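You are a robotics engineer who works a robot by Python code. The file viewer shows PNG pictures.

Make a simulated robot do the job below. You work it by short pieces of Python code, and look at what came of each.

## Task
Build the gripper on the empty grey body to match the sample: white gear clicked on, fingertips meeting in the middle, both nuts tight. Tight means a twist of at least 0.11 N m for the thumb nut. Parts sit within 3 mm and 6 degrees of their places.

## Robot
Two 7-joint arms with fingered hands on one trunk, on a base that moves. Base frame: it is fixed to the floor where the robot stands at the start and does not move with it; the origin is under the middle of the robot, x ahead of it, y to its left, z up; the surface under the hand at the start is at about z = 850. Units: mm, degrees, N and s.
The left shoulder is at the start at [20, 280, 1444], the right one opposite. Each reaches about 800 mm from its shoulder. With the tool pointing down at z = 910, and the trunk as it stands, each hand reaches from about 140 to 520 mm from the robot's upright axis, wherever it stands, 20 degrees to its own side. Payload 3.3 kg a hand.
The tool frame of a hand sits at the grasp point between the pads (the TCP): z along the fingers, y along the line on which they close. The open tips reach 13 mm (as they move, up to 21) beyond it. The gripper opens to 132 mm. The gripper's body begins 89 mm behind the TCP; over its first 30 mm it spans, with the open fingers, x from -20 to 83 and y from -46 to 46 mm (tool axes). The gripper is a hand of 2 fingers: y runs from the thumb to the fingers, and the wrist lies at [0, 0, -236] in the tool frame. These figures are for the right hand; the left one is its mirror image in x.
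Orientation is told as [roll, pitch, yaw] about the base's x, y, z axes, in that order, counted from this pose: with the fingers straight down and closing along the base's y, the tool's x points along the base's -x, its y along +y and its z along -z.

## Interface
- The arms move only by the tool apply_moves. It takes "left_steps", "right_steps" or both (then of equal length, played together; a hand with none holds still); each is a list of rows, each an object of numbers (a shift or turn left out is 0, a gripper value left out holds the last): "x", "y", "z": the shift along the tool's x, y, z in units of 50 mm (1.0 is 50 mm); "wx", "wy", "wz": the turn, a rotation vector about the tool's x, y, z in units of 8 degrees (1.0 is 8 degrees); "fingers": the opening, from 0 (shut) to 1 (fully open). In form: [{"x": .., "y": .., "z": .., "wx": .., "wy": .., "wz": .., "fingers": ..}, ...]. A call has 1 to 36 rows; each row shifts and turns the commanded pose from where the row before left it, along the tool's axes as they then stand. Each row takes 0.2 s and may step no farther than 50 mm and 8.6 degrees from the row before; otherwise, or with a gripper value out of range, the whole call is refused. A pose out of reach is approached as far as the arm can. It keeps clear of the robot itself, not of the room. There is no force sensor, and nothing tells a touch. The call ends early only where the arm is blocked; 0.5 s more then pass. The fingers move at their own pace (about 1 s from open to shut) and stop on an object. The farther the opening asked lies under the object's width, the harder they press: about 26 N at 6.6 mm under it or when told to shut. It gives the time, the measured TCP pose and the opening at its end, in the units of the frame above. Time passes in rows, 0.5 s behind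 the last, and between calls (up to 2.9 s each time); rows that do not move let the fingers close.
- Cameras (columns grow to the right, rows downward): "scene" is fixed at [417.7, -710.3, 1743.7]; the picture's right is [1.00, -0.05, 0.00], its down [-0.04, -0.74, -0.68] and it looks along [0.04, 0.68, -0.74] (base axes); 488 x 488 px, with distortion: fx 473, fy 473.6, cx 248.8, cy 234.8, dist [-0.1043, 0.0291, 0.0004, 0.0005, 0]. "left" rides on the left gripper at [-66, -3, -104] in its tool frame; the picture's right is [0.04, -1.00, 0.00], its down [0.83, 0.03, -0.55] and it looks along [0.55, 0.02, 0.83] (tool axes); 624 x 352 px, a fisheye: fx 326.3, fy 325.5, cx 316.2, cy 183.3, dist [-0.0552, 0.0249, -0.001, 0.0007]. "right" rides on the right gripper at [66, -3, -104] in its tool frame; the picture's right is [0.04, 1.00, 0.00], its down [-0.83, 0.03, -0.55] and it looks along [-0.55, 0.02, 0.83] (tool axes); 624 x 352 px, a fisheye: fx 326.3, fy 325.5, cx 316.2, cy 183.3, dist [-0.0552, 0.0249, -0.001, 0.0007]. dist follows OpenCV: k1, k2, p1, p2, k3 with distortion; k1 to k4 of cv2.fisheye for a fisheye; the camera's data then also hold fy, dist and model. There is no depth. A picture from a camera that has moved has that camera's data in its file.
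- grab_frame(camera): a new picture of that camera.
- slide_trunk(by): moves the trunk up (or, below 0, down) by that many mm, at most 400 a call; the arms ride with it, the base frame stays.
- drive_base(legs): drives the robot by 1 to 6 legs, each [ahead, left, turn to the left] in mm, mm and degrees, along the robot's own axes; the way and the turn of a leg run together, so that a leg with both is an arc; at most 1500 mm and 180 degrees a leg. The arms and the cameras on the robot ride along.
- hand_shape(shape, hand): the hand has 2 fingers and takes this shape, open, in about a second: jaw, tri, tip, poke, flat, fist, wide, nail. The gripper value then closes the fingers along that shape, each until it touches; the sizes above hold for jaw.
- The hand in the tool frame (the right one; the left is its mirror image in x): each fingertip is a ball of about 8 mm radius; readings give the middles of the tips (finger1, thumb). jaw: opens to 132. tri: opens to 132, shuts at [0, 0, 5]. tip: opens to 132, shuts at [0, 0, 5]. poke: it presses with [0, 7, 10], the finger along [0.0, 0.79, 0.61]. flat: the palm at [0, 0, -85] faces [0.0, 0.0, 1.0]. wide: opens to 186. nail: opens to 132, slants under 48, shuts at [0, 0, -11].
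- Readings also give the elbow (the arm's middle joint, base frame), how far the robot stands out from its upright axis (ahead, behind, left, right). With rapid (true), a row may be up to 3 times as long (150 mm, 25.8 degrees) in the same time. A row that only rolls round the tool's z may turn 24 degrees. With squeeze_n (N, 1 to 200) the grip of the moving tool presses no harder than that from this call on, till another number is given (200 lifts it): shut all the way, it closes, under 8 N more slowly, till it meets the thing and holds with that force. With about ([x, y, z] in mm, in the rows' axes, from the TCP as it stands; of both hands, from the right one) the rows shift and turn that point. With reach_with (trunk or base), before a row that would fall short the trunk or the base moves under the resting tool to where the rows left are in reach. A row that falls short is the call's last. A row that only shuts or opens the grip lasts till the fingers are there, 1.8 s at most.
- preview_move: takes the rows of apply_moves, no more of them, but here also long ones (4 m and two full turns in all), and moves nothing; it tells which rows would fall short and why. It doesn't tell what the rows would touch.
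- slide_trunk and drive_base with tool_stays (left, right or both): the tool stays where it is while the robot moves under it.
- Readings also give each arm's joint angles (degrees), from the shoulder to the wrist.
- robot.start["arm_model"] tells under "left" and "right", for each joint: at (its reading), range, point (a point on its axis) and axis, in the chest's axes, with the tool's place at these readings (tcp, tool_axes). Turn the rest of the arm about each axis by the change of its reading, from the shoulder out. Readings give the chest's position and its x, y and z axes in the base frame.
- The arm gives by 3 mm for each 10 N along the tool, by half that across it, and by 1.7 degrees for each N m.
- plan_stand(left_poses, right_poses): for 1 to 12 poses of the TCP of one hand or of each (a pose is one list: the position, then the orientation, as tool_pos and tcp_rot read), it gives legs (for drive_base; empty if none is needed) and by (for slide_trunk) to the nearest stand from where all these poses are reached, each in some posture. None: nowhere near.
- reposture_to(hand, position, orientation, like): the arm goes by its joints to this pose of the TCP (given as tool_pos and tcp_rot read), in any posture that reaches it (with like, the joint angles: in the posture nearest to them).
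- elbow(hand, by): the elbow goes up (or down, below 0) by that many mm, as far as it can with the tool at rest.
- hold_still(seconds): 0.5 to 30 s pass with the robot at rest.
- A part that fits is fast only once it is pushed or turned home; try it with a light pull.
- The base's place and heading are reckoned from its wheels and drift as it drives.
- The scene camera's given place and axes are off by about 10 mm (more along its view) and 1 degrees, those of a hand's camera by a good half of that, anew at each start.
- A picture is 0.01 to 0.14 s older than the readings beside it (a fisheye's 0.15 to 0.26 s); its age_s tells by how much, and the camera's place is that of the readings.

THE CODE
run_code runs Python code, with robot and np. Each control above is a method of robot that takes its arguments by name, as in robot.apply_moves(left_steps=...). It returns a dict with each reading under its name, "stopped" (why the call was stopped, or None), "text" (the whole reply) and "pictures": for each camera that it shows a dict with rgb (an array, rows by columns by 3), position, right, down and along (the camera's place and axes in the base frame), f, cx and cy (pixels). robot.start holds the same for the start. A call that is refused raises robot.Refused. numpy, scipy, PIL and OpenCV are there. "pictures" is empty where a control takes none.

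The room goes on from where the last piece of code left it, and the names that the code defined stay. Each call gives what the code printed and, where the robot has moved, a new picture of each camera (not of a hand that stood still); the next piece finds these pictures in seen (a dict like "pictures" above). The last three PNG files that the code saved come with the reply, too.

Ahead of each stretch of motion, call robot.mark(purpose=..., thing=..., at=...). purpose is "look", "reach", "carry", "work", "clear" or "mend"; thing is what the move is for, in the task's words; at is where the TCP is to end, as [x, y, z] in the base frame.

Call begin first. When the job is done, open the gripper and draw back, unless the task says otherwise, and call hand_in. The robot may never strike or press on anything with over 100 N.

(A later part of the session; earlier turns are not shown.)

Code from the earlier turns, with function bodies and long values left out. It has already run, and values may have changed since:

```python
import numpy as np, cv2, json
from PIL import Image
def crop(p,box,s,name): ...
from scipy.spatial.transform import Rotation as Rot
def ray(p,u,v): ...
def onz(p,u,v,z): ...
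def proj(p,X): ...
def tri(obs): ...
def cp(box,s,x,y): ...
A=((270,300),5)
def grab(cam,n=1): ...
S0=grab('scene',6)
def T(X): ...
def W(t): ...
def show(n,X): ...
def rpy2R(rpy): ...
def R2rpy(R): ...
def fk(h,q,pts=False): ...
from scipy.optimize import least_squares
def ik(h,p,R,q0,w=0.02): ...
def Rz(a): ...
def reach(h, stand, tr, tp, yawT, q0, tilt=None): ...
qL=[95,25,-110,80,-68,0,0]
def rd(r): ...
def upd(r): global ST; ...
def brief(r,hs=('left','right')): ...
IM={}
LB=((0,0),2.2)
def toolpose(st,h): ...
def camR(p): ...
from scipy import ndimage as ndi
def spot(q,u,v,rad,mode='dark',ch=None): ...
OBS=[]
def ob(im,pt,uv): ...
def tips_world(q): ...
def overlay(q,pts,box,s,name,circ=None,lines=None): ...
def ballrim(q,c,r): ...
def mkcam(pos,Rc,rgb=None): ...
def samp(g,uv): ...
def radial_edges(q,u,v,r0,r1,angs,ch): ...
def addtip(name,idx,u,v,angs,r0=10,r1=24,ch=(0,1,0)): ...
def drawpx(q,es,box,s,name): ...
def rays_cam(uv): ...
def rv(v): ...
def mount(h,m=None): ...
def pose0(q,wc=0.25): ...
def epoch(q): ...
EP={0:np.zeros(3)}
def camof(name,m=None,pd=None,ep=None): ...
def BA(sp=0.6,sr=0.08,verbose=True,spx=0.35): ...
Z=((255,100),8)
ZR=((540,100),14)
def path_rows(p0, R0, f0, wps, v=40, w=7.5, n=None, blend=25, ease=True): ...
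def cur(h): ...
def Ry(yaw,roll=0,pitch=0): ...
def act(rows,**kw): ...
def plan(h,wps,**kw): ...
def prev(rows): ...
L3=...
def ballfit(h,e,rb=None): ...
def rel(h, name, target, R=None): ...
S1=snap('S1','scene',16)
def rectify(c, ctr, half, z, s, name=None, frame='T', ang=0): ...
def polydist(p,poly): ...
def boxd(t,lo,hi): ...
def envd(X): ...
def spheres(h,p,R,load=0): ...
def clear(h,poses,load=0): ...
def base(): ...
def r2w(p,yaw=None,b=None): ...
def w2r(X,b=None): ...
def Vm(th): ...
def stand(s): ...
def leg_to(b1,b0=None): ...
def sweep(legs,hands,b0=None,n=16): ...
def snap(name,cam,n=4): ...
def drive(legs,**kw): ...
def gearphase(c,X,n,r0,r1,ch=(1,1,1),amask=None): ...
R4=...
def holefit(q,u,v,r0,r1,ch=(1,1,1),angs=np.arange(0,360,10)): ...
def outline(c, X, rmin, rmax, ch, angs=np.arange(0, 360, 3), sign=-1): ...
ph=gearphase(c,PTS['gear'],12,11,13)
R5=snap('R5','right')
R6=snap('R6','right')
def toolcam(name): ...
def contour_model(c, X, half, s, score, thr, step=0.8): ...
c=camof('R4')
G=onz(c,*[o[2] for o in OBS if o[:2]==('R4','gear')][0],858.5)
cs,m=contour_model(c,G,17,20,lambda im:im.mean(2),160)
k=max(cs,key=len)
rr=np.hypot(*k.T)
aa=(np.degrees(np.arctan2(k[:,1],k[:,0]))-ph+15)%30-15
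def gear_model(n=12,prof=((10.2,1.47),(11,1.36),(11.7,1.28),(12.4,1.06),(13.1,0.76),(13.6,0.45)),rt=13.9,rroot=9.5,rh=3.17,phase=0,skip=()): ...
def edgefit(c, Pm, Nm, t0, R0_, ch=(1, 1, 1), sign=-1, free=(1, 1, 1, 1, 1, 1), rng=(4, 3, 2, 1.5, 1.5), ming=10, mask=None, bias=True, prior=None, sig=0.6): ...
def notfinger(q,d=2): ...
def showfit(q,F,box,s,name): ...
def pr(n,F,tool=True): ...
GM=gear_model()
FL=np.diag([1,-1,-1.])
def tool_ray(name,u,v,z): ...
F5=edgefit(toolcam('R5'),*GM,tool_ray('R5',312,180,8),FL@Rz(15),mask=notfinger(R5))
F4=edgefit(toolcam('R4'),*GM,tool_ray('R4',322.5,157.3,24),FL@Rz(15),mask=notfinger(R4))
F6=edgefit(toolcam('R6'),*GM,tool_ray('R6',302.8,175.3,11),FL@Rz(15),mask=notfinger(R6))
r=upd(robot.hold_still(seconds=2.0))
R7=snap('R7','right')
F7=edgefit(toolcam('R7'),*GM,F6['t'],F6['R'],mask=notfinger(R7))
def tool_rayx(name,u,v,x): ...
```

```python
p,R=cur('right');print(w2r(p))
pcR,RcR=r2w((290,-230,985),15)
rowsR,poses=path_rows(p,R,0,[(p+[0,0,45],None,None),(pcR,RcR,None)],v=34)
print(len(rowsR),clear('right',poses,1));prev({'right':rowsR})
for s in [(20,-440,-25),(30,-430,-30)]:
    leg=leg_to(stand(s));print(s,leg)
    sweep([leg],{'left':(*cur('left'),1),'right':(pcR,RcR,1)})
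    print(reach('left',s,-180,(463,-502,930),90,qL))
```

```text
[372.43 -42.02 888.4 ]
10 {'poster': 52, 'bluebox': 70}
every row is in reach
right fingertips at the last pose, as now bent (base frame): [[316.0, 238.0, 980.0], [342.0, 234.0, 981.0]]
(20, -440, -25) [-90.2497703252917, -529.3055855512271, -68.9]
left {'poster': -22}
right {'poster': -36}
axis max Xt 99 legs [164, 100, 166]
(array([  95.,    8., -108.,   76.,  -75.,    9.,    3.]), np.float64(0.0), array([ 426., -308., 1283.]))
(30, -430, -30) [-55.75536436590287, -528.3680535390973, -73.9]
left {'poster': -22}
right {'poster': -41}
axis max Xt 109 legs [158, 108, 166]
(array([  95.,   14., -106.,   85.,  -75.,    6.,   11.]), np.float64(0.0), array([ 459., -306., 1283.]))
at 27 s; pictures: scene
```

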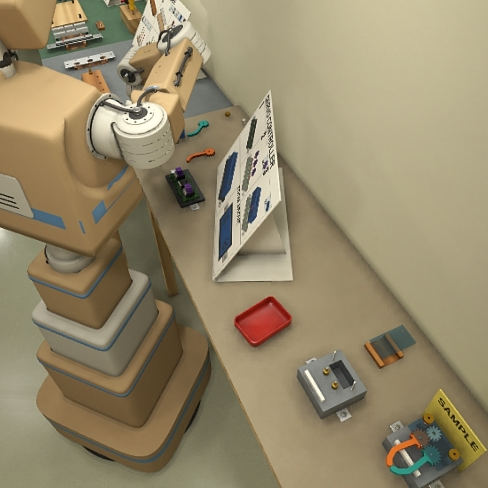

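```python
def legs_via(stands,b0=None):
    b=base() if b0 is None else b0;out=[]
    for s in stands:
        b1=stand(s);out.append(leg_to(b1,b));b=b1
    return out
for via in [[(-25,-190,10),(20,-440,-25)],[(-40,-190,10),(20,-440,-25)],[(-30,-130,10),(20,-440,-25)]]:
    legs=legs_via(via);print(via,np.round(legs))
    sweep(legs,{'left':(*cur('left'),1),'right':(pcR,RcR,1)})
```

```text
[(-25, -190, 10), (20, -440, -25)] [[-160. -209.  -34.]
 [  78. -246.  -35.]]
left {'poster': -19}
right {'poster': -22}
axis max Xt 25 legs [173, 111, 166]
[(-40, -190, 10), (20, -440, -25)] [[-173. -202.  -34.]
 [  94. -244.  -35.]]
left {'poster': -18}
right {'poster': -17}
axis max Xt 23 legs [173, 111, 166]
[(-30, -130, 10), (20, -440, -25)] [[-137. -153.  -34.]
 [  91. -306.  -35.]]
left {'poster': -22}
right {'poster': -11}
axis max Xt 25 legs [173, 111, 166]
at 27 s; pictures: none, as the robot has not moved
```

```python
def sweepmin(legs,hands,b0=None,n=10):
    b0=base() if b0 is None else b0;bs=[];b=b0.copy()
    for L in legs:
        for s in np.linspace(0,1,n):
            d=Rz(b[2])[:2,:2]@(Vm(L[2]*s)@np.array(L[:2])*s);bs.append(np.r_[b[:2]+d,b[2]+L[2]*s])
        b=bs[-1].copy()
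    out={}
    for h,(p,R,load) in hands.items():
        pr_=w2r(p,b0);Rr=Rz(b0[2]).T@R
        out[h]=min(list(clear(h,[(r2w(pr_,None,x),Rz(x[2])@Rr) for x in bs],load).values())+[120])
    return out
for pr_ in [(290,-230,985),(250,-220,1000)]:
  pcR,RcR=r2w(pr_,15)
  for via in [[(-100,-190,10),(20,-440,-25)],[(-90,-100,10),(20,-440,-25)],[(-80,-100,0),(20,-440,-25)],[(-70,-250,20),(20,-440,-25)],[(-110,-200,15),(10,-460,-20)],[(-80,-60,5),(-50,-330,-5),(20,-440,-25)]]:
    legs=legs_via(via);print(pr_,via,sweepmin(legs,{'left':(*cur('left'),1),'right':(pcR,RcR,1)}))
```

```text
(290, -230, 985) [(-100, -190, 10), (20, -440, -25)] {'left': -16, 'right': 11}
(290, -230, 985) [(-90, -100, 10), (20, -440, -25)] {'left': -16, 'right': 28}
(290, -230, 985) [(-80, -100, 0), (20, -440, -25)] {'left': -16, 'right': 15}
(290, -230, 985) [(-70, -250, 20), (20, -440, -25)] {'left': -16, 'right': -6}
(290, -230, 985) [(-110, -200, 15), (10, -460, -20)] {'left': 3, 'right': 19}
(290, -230, 985) [(-80, -60, 5), (-50, -330, -5), (20, -440, -25)] {'left': -16, 'right': 29}
(250, -220, 1000) [(-100, -190, 10), (20, -440, -25)] {'left': -16, 'right': 49}
(250, -220, 1000) [(-90, -100, 10), (20, -440, -25)] {'left': -16, 'right': 65}
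(250, -220, 1000) [(-80, -100, 0), (20, -440, -25)] {'left': -16, 'right': 54}
(250, -220, 1000) [(-70, -250, 20), (20, -440, -25)] {'left': -16, 'right': 34}
(250, -220, 1000) [(-110, -200, 15), (10, -460, -20)] {'left': 3, 'right': 56}
(250, -220, 1000) [(-80, -60, 5), (-50, -330, -5), (20, -440, -25)] {'left': -16, 'right': 66}
at 27 s; pictures: none, as the robot has not moved
```

```python
pcR,RcR=r2w((262,-185,990),15); pcL,RcL=r2w((258,175,1000),122)
for via in [[(20,-440,-25)],[(-30,-190,10),(20,-440,-25)],[(-50,-150,10),(20,-440,-25)],[(-60,-150,10),(10,-440,-25)]]:
    legs=legs_via(via);print(via,np.round(legs),sweepmin(legs,{'left':(pcL,RcL,1),'right':(pcR,RcR,1)}))
p,R=cur('right')
rowsR,poses=path_rows(p,R,0,[(p+[0,0,45],None,None),(pcR,RcR,None)],v=34);print(clear('right',poses,1))
rowsL,_=path_rows(*cur('left'),0,[(pcL,RcL,None)],n=len(rowsR))
prev({'right':rowsR,'left':rowsL})
```

```text
[(20, -440, -25)] [[ -90. -529.  -69.]] {'left': 0, 'right': -22}
[(-30, -190, 10), (20, -440, -25)] [[-164. -207.  -34.]
 [  83. -245.  -35.]] {'left': 33, 'right': 22}
[(-50, -150, 10), (20, -440, -25)] [[-164. -162.  -34.]
 [ 109. -283.  -35.]] {'left': 34, 'right': 43}
[(-60, -150, 10), (10, -440, -25)] [[-173. -157.  -34.]
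 [ 109. -283.  -35.]] {'left': 43, 'right': 48}
{'poster': 100, 'bluebox': 70}
every row is in reach
left fingertips at the last pose, as now bent (base frame): [[-52.0, 357.0, 995.0], [-57.0, 396.0, 996.0]]
right fingertips at the last pose, as now bent (base frame): [[263.0, 232.0, 985.0], [290.0, 227.0, 986.0]]
at 27 s; pictures: scene
```

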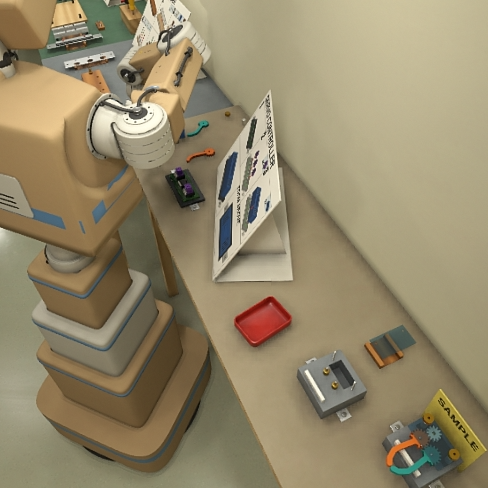

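```python
robot.mark(purpose='carry',thing='white gear',at=[float(x) for x in pcR])
r=act({'right':rowsR,'left':rowsL})
R8=snap('R8','right')
F8=edgefit(toolcam('R8'),*GM,F7['t'],F7['R'],mask=notfinger(R8));pr('R8',F8);print(proj(toolcam('R8'),[F6['t'],F7['t'],F8['t']]))
```

```text
t 29.7 stopped None base [-3.3, 68.7, 65.3] chest [-2.2, 74.7, 1264.1]
right [276.6, 227.4, 991.2] [0.1, 0.1, 80.5] w 16.1 tips [[-0.2, 12.7, 3.9], [0.2, -14.5, 3.7]] q [115.8, 24.6, -111.3, 137.7, -66.3, 7.8, 95.1] el [456.1, 162.2, 1372.7]
left [-54.5, 376.6, 998.2] [0.0, 0.0, -172.5] w 22.7 tips [[0.4, 19.1, 5.1], [0.0, -18.4, 4.0]] q [118.0, 21.0, -110.0, 137.5, -65.0, 10.1, 56.8] el [-212.0, 470.5, 1386.4]
R8 t [-0.33 -3.35 11.15] eul [-4.87  1.34 15.04] sd [0.22 0.02 0.35 0.42 0.3  0.1 ] n 110 rms 0.25 bias 0.27
[[302.78 175.49]
 [303.41 175.45]
 [303.44 175.26]]
at 30 s; pictures: scene, right, left
```

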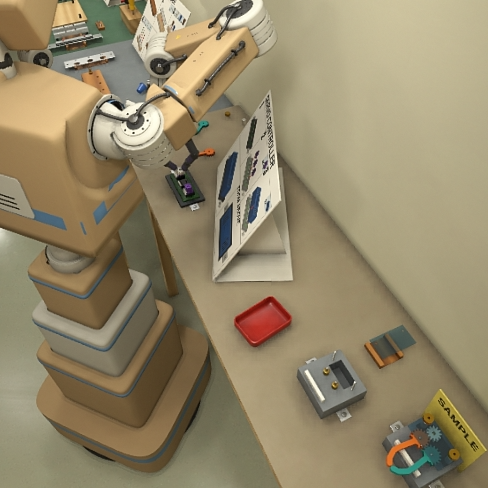

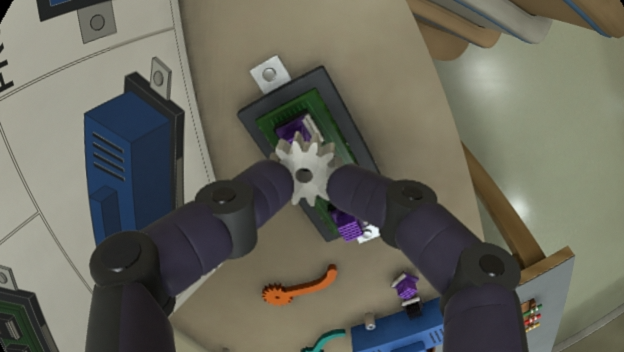

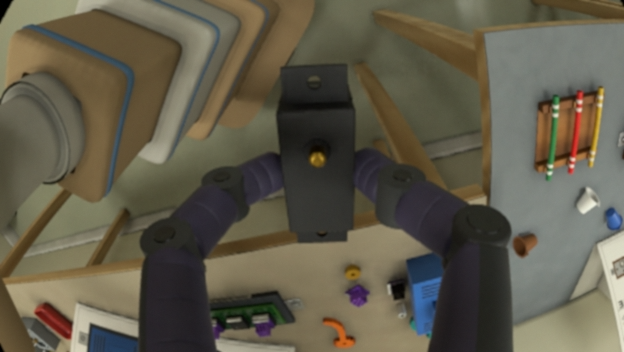

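```python
legs=legs_via([(-55,-150,10),(15,-440,-25)]);print(sweepmin(legs,{'left':(*cur('left'),1),'right':(*cur('right'),1)}))
robot.mark(purpose='carry',thing='servo',at=[614,-298,895])
r=drive(legs)
L6=snap('L6','left');R9=snap('R9','right');crop(L6,(0,0,624,352),2.2,'a.png');crop(R9,(0,0,624,352),2.2,'b.png')
print(r['text'])
```

```text
{'left': 38, 'right': 45}
t 33.8 stopped None base [169.4, -406.2, -4.1] chest [176.6, -404.3, 1264.6]
left [438.9, -250.3, 1000.2] [-0.1, -0.1, 118.4] w 22.5 tips [[0.4, 19.1, 5.1], [0.0, -18.4, 4.0]] q [118.0, 20.9, -110.0, 137.5, -65.1, 10.1, 56.8] el [469.1, -67.8, 1387.0]
right [416.5, -611.5, 989.5] [0.0, 0.2, 11.4] w 16.2 tips [[-0.2, 12.7, 3.9], [0.2, -14.5, 3.7]] q [115.8, 24.3, -111.3, 137.5, -66.4, 8.0, 95.2] el [419.6, -799.6, 1373.1]
t: 33.8
left_tool_pos: [438.9, -250.3, 1000.2]
left_tcp_rot: [-0.1, -0.1, 118.4]
left_grip_width: 22.5
left_shape: jaw
left_fingertips: [[0.4, 19.1, 5.1], [0.0, -18.4, 4.0]]
left_joint angles: [118.0, 20.9, -110.0, 137.5, -65.1, 10.1, 56.8]
left_elbow: [469.1, -67.8, 1387.0]
right_tool_pos: [416.5, -611.5, 989.5]
right_tcp_rot: [0.0, 0.2, 11.4]
right_grip_width: 16.2
right_shape: jaw
right_fingertips: [[-0.2, 12.7, 3.9], [0.2, -14.5, 3.7]]
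right_joint angles: [115.8, 24.3, -111.3, 137.5, -66.4, 8.0, 95.2]
right_elbow: [419.6, -799.6, 1373.1]
trunk travel left (down, up): [-545.0, 215.0]
robot x, y, heading: [169.4, -406.2, -4.1]
stands out: [350.0, 294.0, 429.0, 446.0]
chest position: [176.6, -404.3, 1264.6]
chest axes: [[0.9974, -0.0708, -0.0148], [0.0708, 0.9975, 0.0006], [0.0147, -0.0016, 0.9999]]
at 34 s; pictures: scene, right, left, a.png, b.png
```

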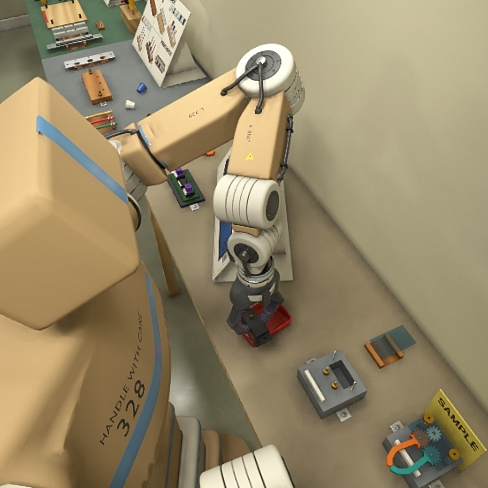

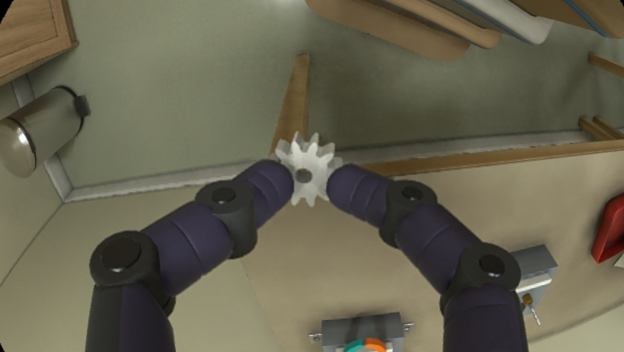

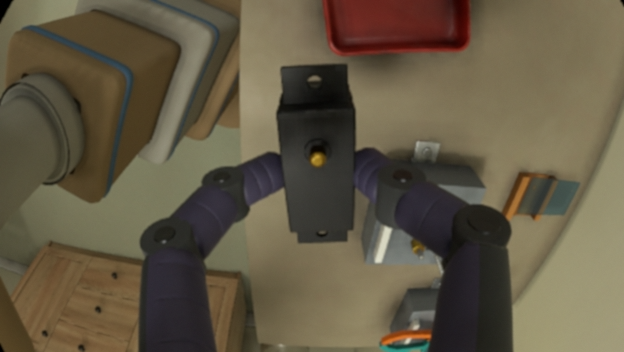

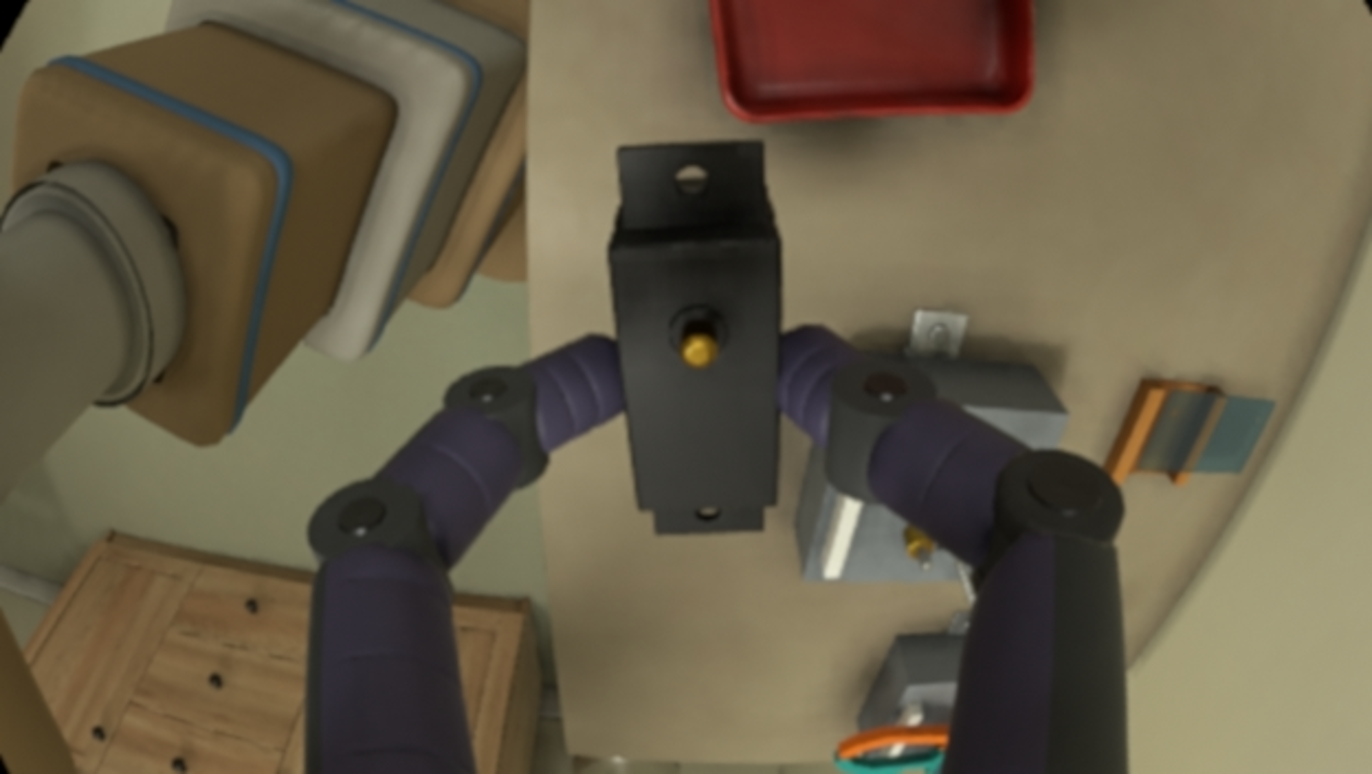

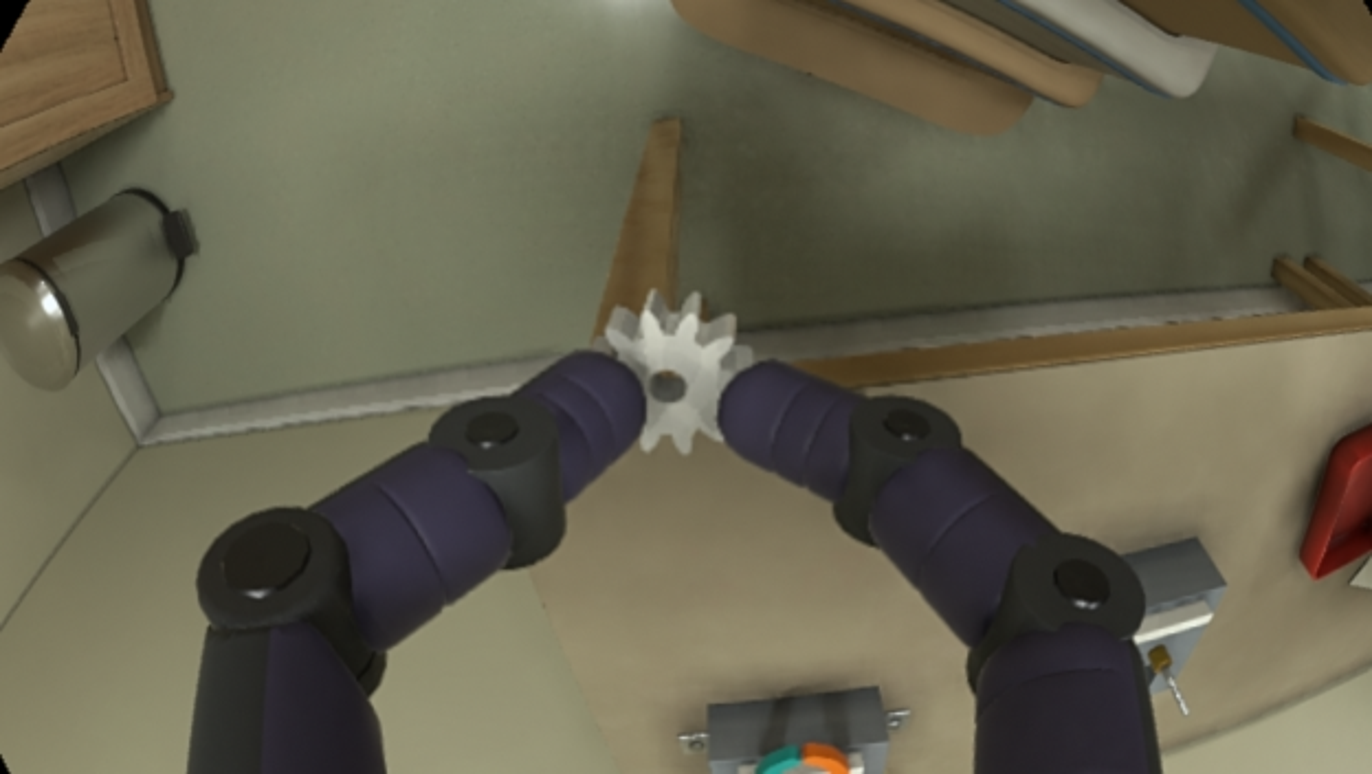

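```python
EP[2]=np.zeros(3)
c=camof('L6')
for n,a,z in [('c back near',(1067,412),878),('c front far',(803,579),878),('c back near bot',(1036,365),850),('screw',(938,333),855),('pin2 boss',(919,544),888)]: show(n,onz(c,*cp(*LB,*a),z))
c=camof('R9')
for n,a,z in [('c front near',(1226,584),878),('bot',(1198,538),850),('sample fl',(884,722),878),('sample fl b',(879,687),850),('sample fr b',(707,703),850),('leg',(667,120),0)]: show(n,onz(c,*cp(*LB,*a),z))
for n,a,z in [('c1',(140,348),878),('c2',(352,250),878),('c3',(484,455),878),('c4',(266,560),878)]: show(n,onz(S0,*cp(*A,*a),z))
```

```text
c back near [ 623.15 -260.25  878.  ] T [ 485.23 -469.68  878.  ]
c front far [ 565.57 -393.91  878.  ] T [ 382.85 -573.11  878.  ]
c back near bot [ 615.   -256.41  850.  ] T [ 479.04 -463.13  850.  ]
screw [ 558.17 -264.18  855.  ] T [ 423.29 -449.63  855.  ]
pin2 boss [ 596.45 -344.76  888.  ] T [ 429.53 -538.62  888.  ]
c front near [ 531.61 -273.64  878.  ] T [ 395.11 -448.74  878.  ]
bot [ 523.09 -289.12  850.  ] T [ 381.53 -460.05  850.  ]
sample fl [ 662.79 -442.8   878.  ] T [ 455.53 -654.11  878.  ]
sample fl b [ 667.27 -438.79  850.  ] T [ 461.16 -652.01  850.  ]
sample fr b [ 699.74 -533.45  850.  ] T [ 456.85 -751.99  850.  ]
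leg [ 556.34 -614.54    0.  ] T [ 293.76 -775.16    0.  ]
c1 [ 537.51 -283.06  878.  ] T [ 397.17 -459.67  878.  ]
c2 [ 629.6  -244.95  878.  ] T [ 496.82 -457.78  878.  ]
c3 [ 665.29 -336.55  878.  ] T [ 496.62 -556.1   878.  ]
c4 [ 574.49 -372.39  878.  ] T [ 399.01 -556.33  878.  ]
at 34 s; pictures: none, as the robot has not moved
```

```python
rows,poses=path_rows(*cur('left'),0,[(W((400,-530,985)),Ry(111.4),None)],v=40)
print(len(rows),clear('left',poses,1))
if prev({'left':rows}):
    r=act({'left':rows})
    L7=snap('L7','left',6);crop(L7,(0,0,624,352),2.2,'a.png');crop(L7,(280,0,500,190),6,'b.png')
```

```text
6 {}
every row is in reach
left fingertips at the last pose, as now bent (base frame): [[548.0, -354.0, 980.0], [583.0, -340.0, 981.0]]
t 35.4 stopped None base [169.3, -405.8, -4.0] chest [177.0, -404.5, 1264.6]
left [565.8, -349.4, 982.3] [0.1, -0.3, 111.4] w 22.5 tips [[0.4, 19.1, 5.1], [0.0, -18.4, 4.0]] q [111.2, 1.0, -115.5, 88.7, -65.4, 21.2, 23.0] el [481.7, -166.2, 1357.0]
at 35 s; pictures: scene, left, a.png, b.png
```

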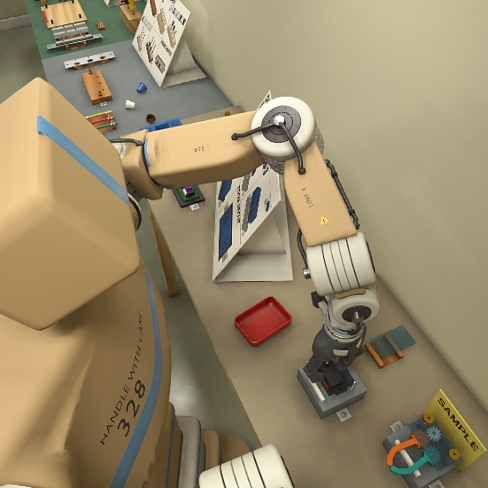

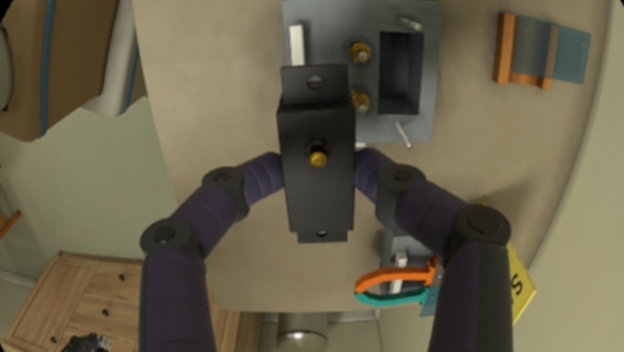

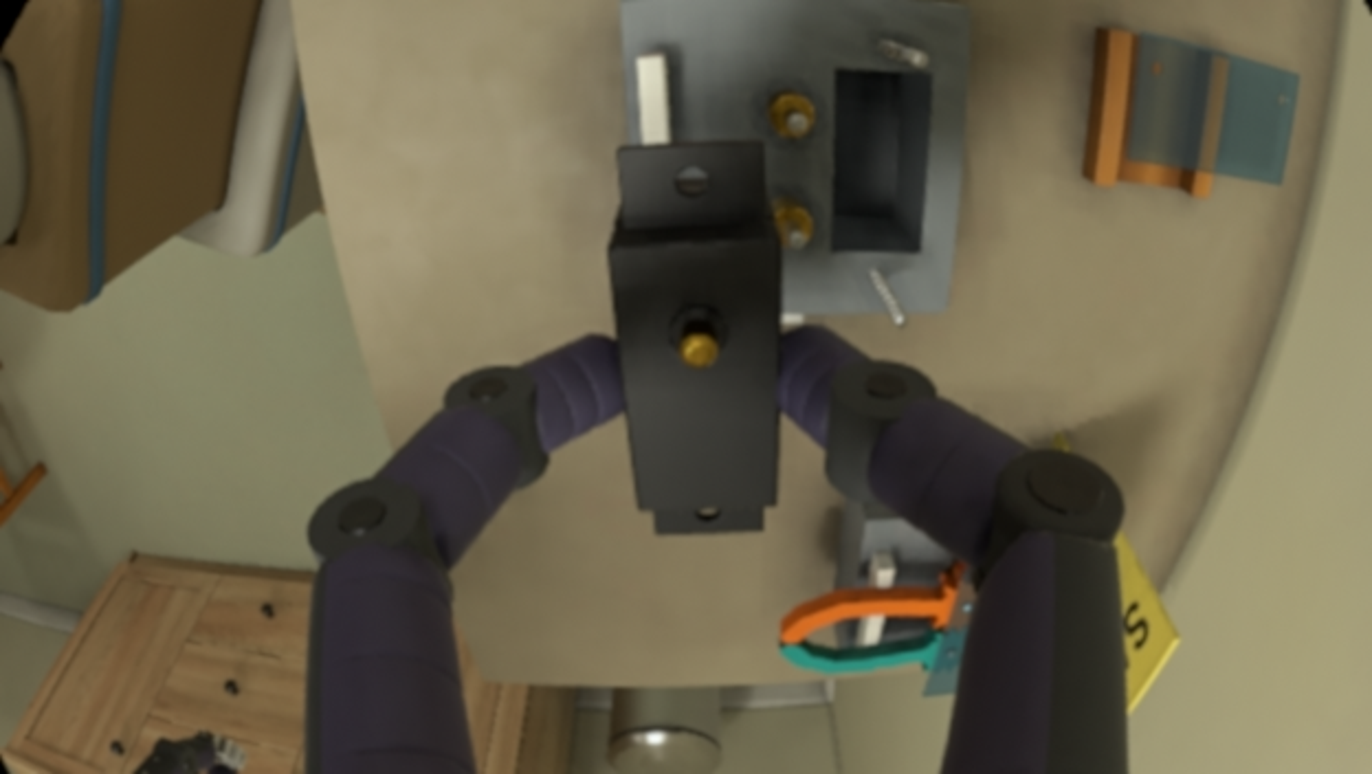

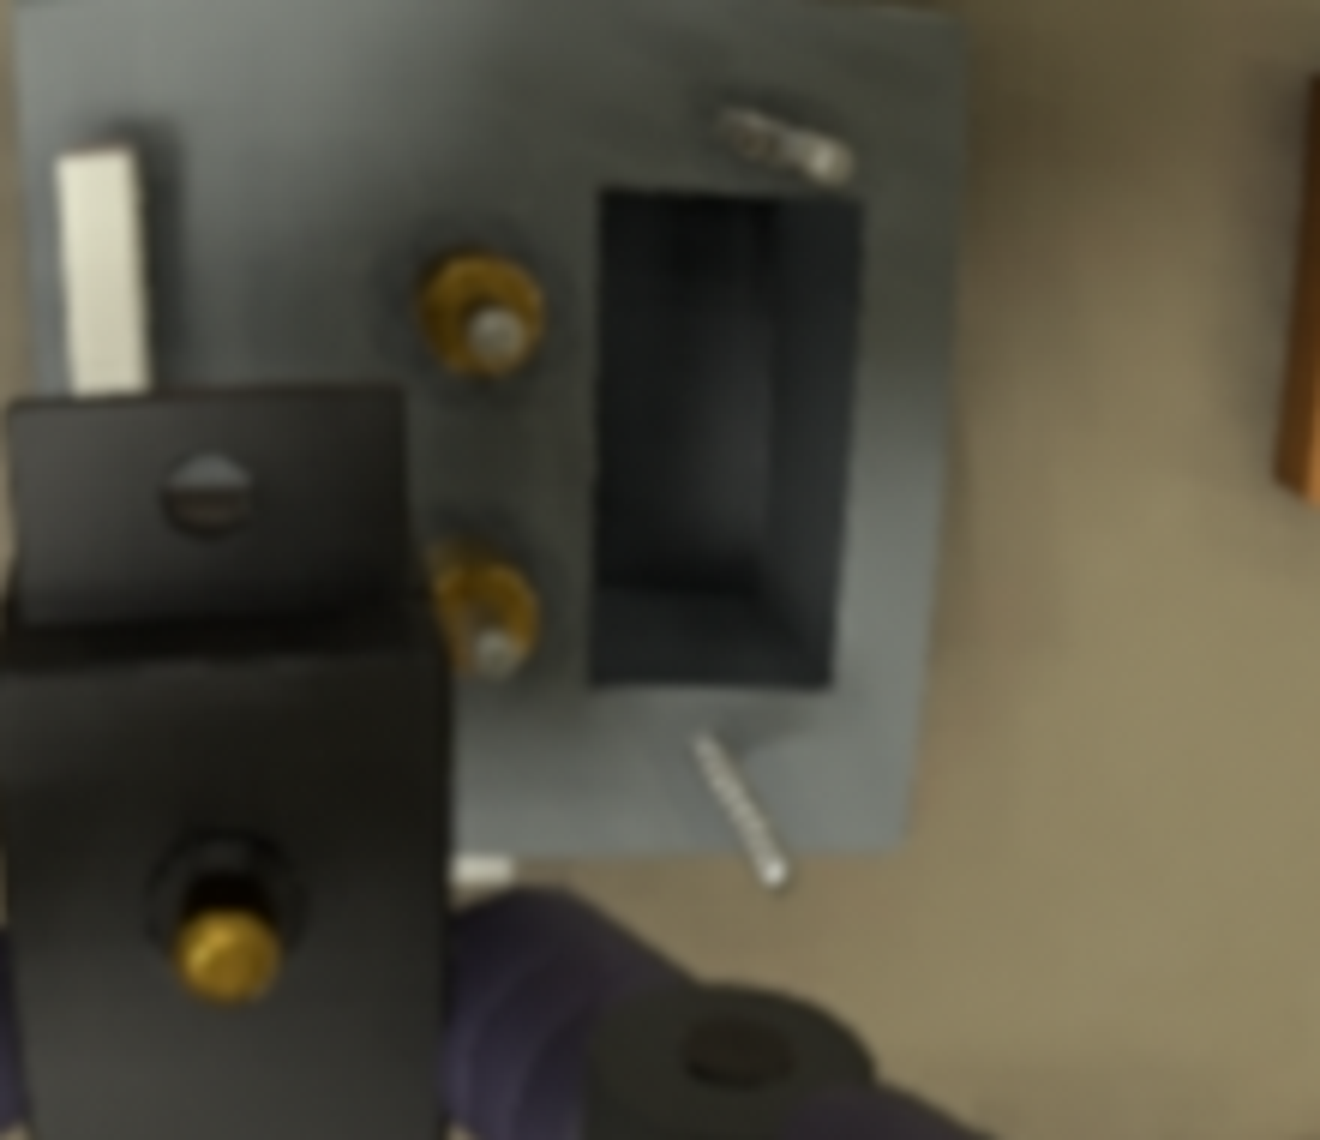

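```python
def gam(q,g=0.6,k=1.0):
    d=dict(q);d['rgb']=255*np.clip(k*q['rgb']/255,0,1)**g;return d
def tiles(items,name):
    ims=[np.array(crop(q,b,s,'tmp.jpg')) for q,b,s in items];H=max(i.shape[0] for i in ims)
    Image.fromarray(np.hstack([np.pad(i,((0,H-i.shape[0]),(0,4),(0,0))) for i in ims])).save(name)
tiles([(gam(L3,0.7,1.6),(275,45,355,225),6),(gam(L7,0.7,1.6),(272,58,362,250),6)],'a.png')
tiles([(gam(L6,0.8,1.1),(350,130,500,290),5),(gam(R9,0.8,1.1),(500,235,570,335),8)],'b.png')
crop(S1,(292,342,372,426),12,'c.png');
```

```text
at 35 s; pictures: a.png, b.png, c.png
```

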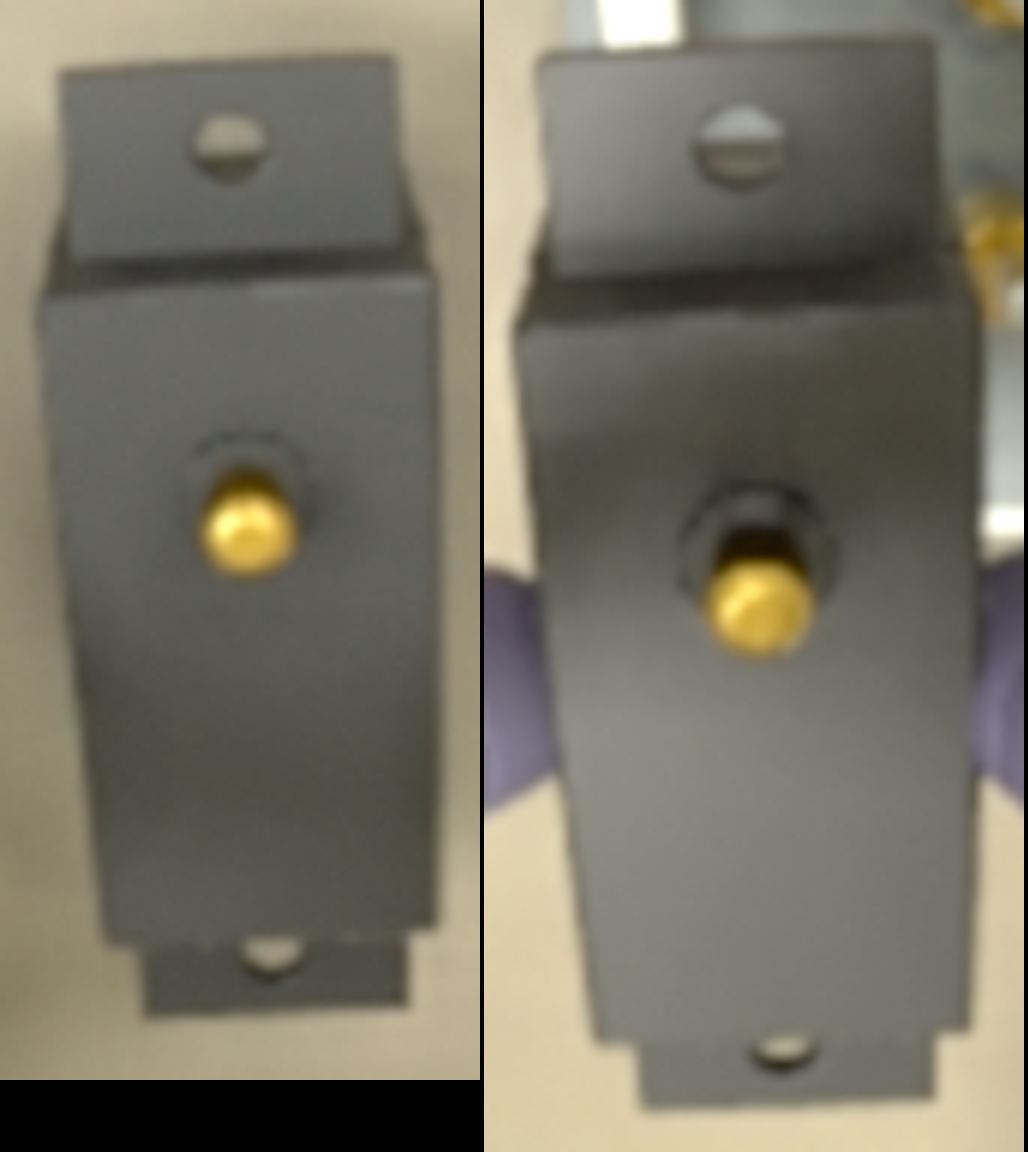

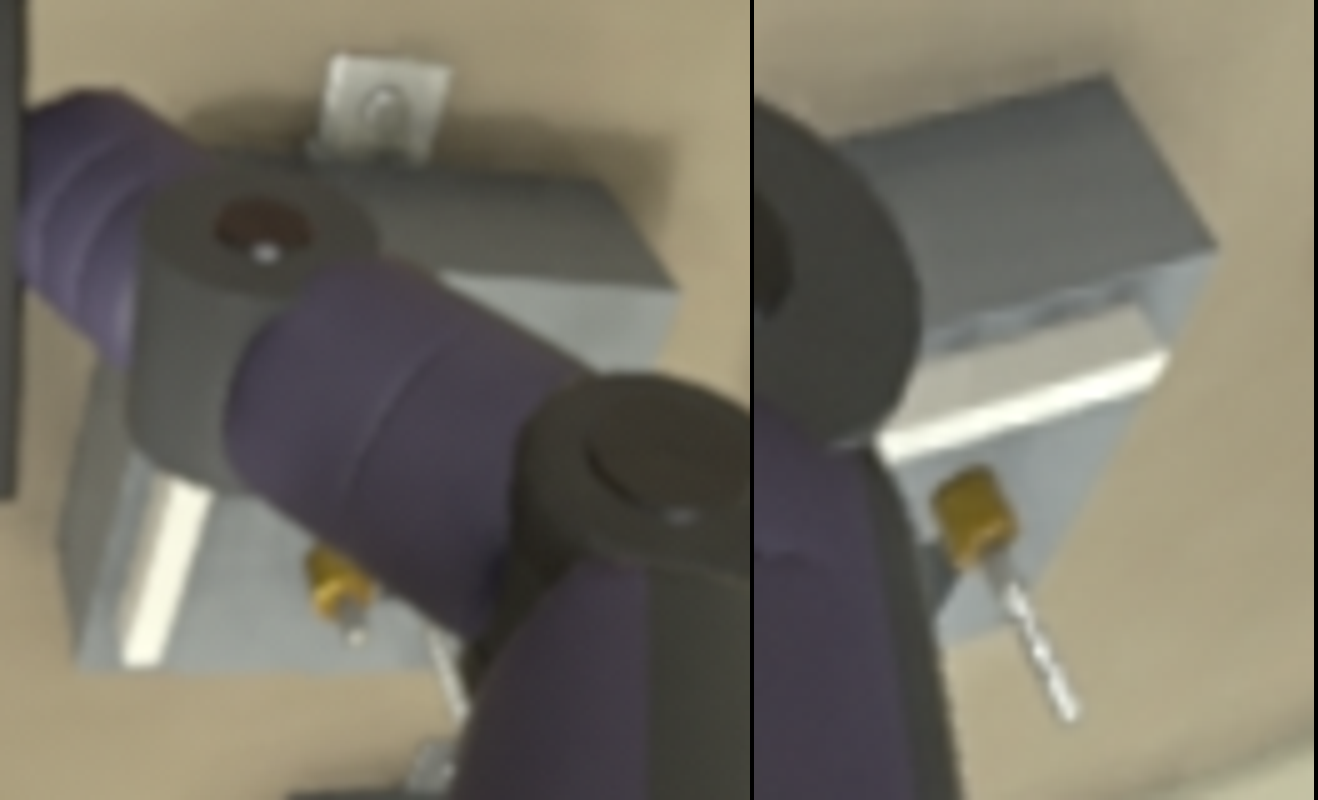

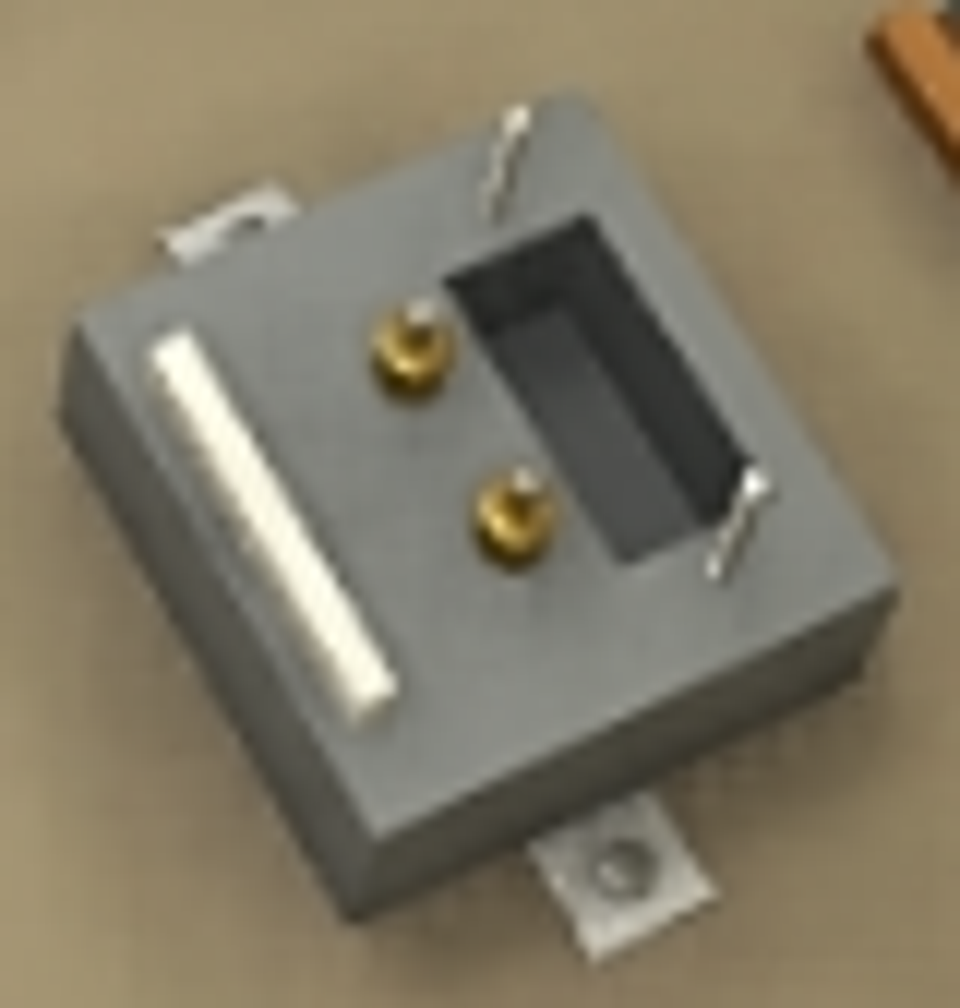

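```python
def seg(a,b,n=8,e=0.12):
    a,b=np.array(a,float),np.array(b,float);s=np.linspace(e,1-e,n)[:,None];return a+(b-a)*s,np.tile((b-a)/np.linalg.norm(b-a),(n,1))
def arc(c,r,a0=0,a1=360,n=12):
    a=np.radians(np.linspace(a0,a1,n,endpoint=(a1-a0)<360));return np.array(c,float)+r*np.c_[np.cos(a),np.sin(a),0*a],np.c_[-np.sin(a),np.cos(a),0*a]
def findedges(c,X,Tg,rg,ch=None,ming=3,sig=0.6,mask=None):
    uv=proj(c,X);tu=proj(c,X+0.2*Tg)-uv;nu=np.c_[tu[:,1],-tu[:,0]];nu/=np.linalg.norm(nu,axis=1)[:,None]
    s=np.arange(-rg,rg+.01,0.1);pts=uv[:,None]+s[None,:,None]*nu[:,None]
    if '_g' not in c: c['_g']=[ndi.gaussian_filter(np.asarray(c['rgb'],float)[...,k],sig) for k in range(3)]
    s2=np.arange(-rg-1,rg+1.01,0.1);pts=uv[:,None]+s2[None,:,None]*nu[:,None]
    D=np.stack([np.gradient(ndi.gaussian_filter1d(samp(g,pts),3,axis=1,mode='nearest'),0.1,axis=1)[:,10:10+len(s)] for g in c['_g']],-1)
    d=np.linalg.norm(D,axis=-1)/np.sqrt(3) if ch is None else np.abs(D@np.array(ch,float))/np.linalg.norm(ch)/np.sqrt(3)
    i=d.argmax(1);e=uv+s[i][:,None]*nu;Hh,Ww=c['rgb'].shape[:2]
    ok=(d.max(1)>ming)&(i>0)&(i<len(s)-1)&(e[:,0]>2)&(e[:,0]<Ww-3)&(e[:,1]>2)&(e[:,1]<Hh-3)
    if mask is not None: ok&=mask(e)&mask(uv)
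    return e,nu,ok
def fitmodel(model,par,psig,pose,posesig,views,rngs=(None,3,2,1.5),verbose=True,se=0.3):
    # pose: [x,y,z,rx,ry,rz] of the object (euler xyz); views: dicts with c, pts, edges, sig(6), mask
    keys=[k for k in par if psig.get(k,0)>0];p0=np.array([par[k] for k in keys]);ps=np.array([psig[k] for k in keys])
    pose0_=np.array(pose,float);posesig=np.array(posesig,float);nv=len(views)
    x=np.r_[p0,pose0_,np.concatenate([v.get('d',np.zeros(6)) for v in views])]
    def unp(x):
        P_=dict(par);P_.update(zip(keys,x[:len(keys)]));po=x[len(keys):len(keys)+6];return P_,po,x[len(keys)+6:].reshape(nv,6)
    def cam(v,d):
        c=dict(v['c']);Rc=rv(d[3:])@np.stack([c['right'],c['down'],c['along']],1);c.update(position=c['position']+d[:3],right=Rc[:,0],down=Rc[:,1],along=Rc[:,2]);return c
    for v in views:
        if '_g' not in v['c']: v['c']['_g']=[ndi.gaussian_filter(np.asarray(v['c']['rgb'],float)[...,k],0.6) for k in range(3)]
    for rg in rngs:
        P_,po,ds=unp(x);pts,cur_=model(P_);R=Rot.from_euler('xyz',po[3:],degrees=True).as_matrix();ED=[]
        for v,d in zip(views,ds):
            if rg is None or not v.get('edges'): ED.append(None);continue
            X=np.vstack([cur_[k][0] for k in v['edges']])@R.T+po[:3];Tg=np.vstack([cur_[k][1] for k in v['edges']])@R.T
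            ED.append(findedges(cam(v,d),X,Tg,rg,mask=v.get('mask'),ming=v.get('ming',3)))
        def f(x,det=False):
            P_,po,ds=unp(x);pts,cur_=model(P_);R=Rot.from_euler('xyz',po[3:],degrees=True).as_matrix();res=[];D=[]
            for v,d,E in zip(views,ds,ED):
                c=cam(v,d);dd={}
                if v.get('pts'):
                    r_=proj(c,np.array([pts[k] for k in v['pts']])@R.T+po[:3])-np.array(list(v['pts'].values()));res.append(r_.ravel()/v.get('sp',0.5));dd.update(zip(v['pts'],np.round(r_,1).tolist()))
                if E is not None:
                    e,nu,ok=E;r_=((proj(c,np.vstack([cur_[k][0] for k in v['edges']])@R.T+po[:3])-e)*nu).sum(1);res.append(r_[ok]/se/1.5)
                    if det:
                        o=0
                        for k in v['edges']:
                            n=len(cur_[k][0]);m=ok[o:o+n];dd[k]=(int(m.sum()),round(float(np.median(r_[o:o+n][m])),2) if m.any() else None);o+=n
                        v['e']=e[ok]
                res.append(d/np.array(v.get('sig',[.6,.6,.6,.08,.08,.08])));D.append(dd)
                if det: v['d']=d;v['cf']=c
            res.append((x[:len(keys)]-p0)/ps);res.append((po-pose0_)/posesig)
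            return D if det else np.concatenate(res)
        so=least_squares(f,x,loss='soft_l1',f_scale=1.0,x_scale='jac',max_nfev=25);x=so.x
    P_,po,ds=unp(x);D=f(x,True);sd=np.sqrt(np.diag(np.linalg.pinv(so.jac.T@so.jac)))
    if verbose:
        print({k:(round(float(P_[k]),2),round(float(s),2)) for k,s in zip(keys,sd)})
        if verbose>1:
            for v,dd in zip(views,D): print(v.get('name'),v['d'],dd)
        print('pose',po,'sd',sd[len(keys):len(keys)+6],'cost %.1f'%so.cost)
    return P_,po
def poseR(po): return Rot.from_euler('xyz',po[3:],degrees=True).as_matrix()
def drawmodel(c,model,P_,po,box,s,name,keys=None,g=None,e=None):
    pts,cur_=model(P_);R=poseR(po);q=dict(c)
    if g: q=gam(q,*g)
    overlay(q,np.array(list(pts.values()))@R.T+po[:3] if keys is None else [],box,s,name,lines=[cur_[k][0]@R.T+po[:3] for k in (keys or cur_)])
    return np.array(Image.open(name))
def servo_model(p):
    a,b,ta,tb,tz,tt,hx,hr=[p[k] for k in 'a b ta tb tz tt hx hr'.split()];zb=-tz-tt
    pts=dict(tnl=(-a,b,0),tnr=(-a,-b,0),tfl=(a,b,0),tfr=(a,-b,0),shaft=(p['sx'],0,p['sz']),hn=(-hx,0,-tz),hf=(hx,0,-tz),bnl=(-ta,tb,zb),bnr=(-ta,-tb,zb),bfl=(ta,tb,-tz),bfr=(ta,-tb,-tz),Tnl=(-ta,tb,-tz),Tnr=(-ta,-tb,-tz))
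    cu=dict(l1=seg((-a,b,0),(-9,b,0)),r1=seg((-a,-b,0),(-9,-b,0)),l2=seg((14,b,0),(a,b,0)),r2=seg((14,-b,0),(a,-b,0)),
      ne=seg((-ta,-tb,zb),(-ta,tb,zb)),nl=seg((-ta,tb,-tz),(-a-5,tb,-tz),5,.2),nr=seg((-ta,-tb,-tz),(-a-5,-tb,-tz),5,.2),
      fe=seg((ta,-tb,-tz),(ta,tb,-tz)),fl=seg((ta-6,tb,-tz),(ta,tb,-tz),3,.3),fr=seg((ta-6,-tb,-tz),(ta,-tb,-tz),3,.3),
      hn=arc((-hx,0,-tz),hr,110,250,7),sh=arc((p['sx'],0,p['sz']-0.8),p['sr'],-100,100,9))
    return {k:np.array(v,float) for k,v in pts.items()},cu
SP=dict(a=28,b=13.5,ta=42,tb=11.7,tz=7.5,tt=3,hx=35,hr=2.4,sx=-13,sz=9,sr=3)
SS=dict(a=2,b=1,ta=2,tb=1,tz=2,tt=0.5,hx=1.5,hr=.3,sx=2,sz=2,sr=.3)
E_S='l1 r1 l2 r2 ne nl nr fe fl fr hn sh'.split()
Z3=((275,45),6);Z7=((272-484/6,58),6)
def g_ob(n,k): return [o[2] for o in OBS if o[:2]==(n,k)][0]
V=[dict(name='L2',c=camof('L2'),edges='l1 r1 l2 r2 ne fe fl fr'.split(),pts={'shaft':g_ob('L2','shaft'),'hn':cp(*Z,255,168),'tfl':cp(*Z,415,855),'tfr':cp(*Z,118,850)},sig=[.2,.2,.3,.03,.03,.03]),
   dict(name='L3',c=camof('L3'),edges=E_S,pts={'shaft':g_ob('L3','shaft'),'hn':cp(*Z3,230,147),'tfl':cp(*Z3,436,929),'tfr':cp(*Z3,105,943),'tnl':cp(*Z3,437,284),'tnr':cp(*Z3,43,302)},sig=[.2,.2,.3,.03,.03,.03]),
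   dict(name='R0',c=camof('R0'),pts={'tnl':cp(*ZR,515,322),'tfl':cp(*ZR,408,695),'Tnl':cp(*ZR,500,185),'bfl':cp(*ZR,335,765),'shaft':cp(*ZR,460,442)},sig=[.3,.3,.3,.03,.03,.03])]
SP1,po=fitmodel(servo_model,SP,SS,[437.5,476.8,888.2,0,0,3.6],[5,5,5,.05,.05,3],V,verbose=2)
drawmodel(V[1]['cf'],servo_model,SP1,po,(275,45,355,225),6,'a.png',g=(0.7,1.6));
```

```text
{'a': (27.18, 0.18), 'b': (13.8, 0.08), 'ta': (41.68, 0.22), 'tb': (11.88, 0.08), 'tz': (8.07, 0.28), 'tt': (2.89, 0.48), 'hx': (35.49, 0.24), 'hr': (2.34, 0.13), 'sx': (-12.14, 0.57), 'sz': (8.02, 1.12), 'sr': (2.61, 0.15)}
L2 [ 0.    0.04  0.1   0.   -0.    0.01] {'shaft': [0.1, 0.7], 'hn': [0.4, 0.3], 'tfl': [0.4, -0.2], 'tfr': [-0.5, -0.3], 'l1': (5, -0.59), 'r1': (8, 0.06), 'l2': (8, 0.3), 'r2': (8, -0.1), 'ne': (8, 0.01), 'fe': (8, -0.03), 'fl': (3, 0.19), 'fr': (3, -0.29)}
L3 [-0.   -0.04 -0.12 -0.   -0.   -0.  ] {'shaft': [0.3, 1.5], 'hn': (7, -0.01), 'tfl': [0.7, 0.2], 'tfr': [-0.7, 0.2], 'tnl': [0.6, -0.0], 'tnr': [-1.4, 0.1], 'l1': (8, -0.24), 'r1': (8, 0.54), 'l2': (8, 0.3), 'r2': (8, -0.12), 'ne': (8, 0.0), 'nl': (5, -0.31), 'nr': (5, 0.12), 'fe': (8, -0.0), 'fl': (3, 0.18), 'fr': (3, -0.5), 'sh': (9, 0.08)}
R0 [ 0.01  0.01  0.01  0.    0.   -0.  ] {'tnl': [0.3, -0.2], 'tfl': [-0.1, -0.1], 'Tnl': [0.1, 0.3], 'bfl': [-0.1, -0.4], 'shaft': [-0.1, 0.3]}
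pose [436.73 476.9  890.5   -0.     0.01   3.8 ] sd [0.4  0.16 0.69 0.05 0.05 0.07] cost 35.3
at 35 s; pictures: a.png
```

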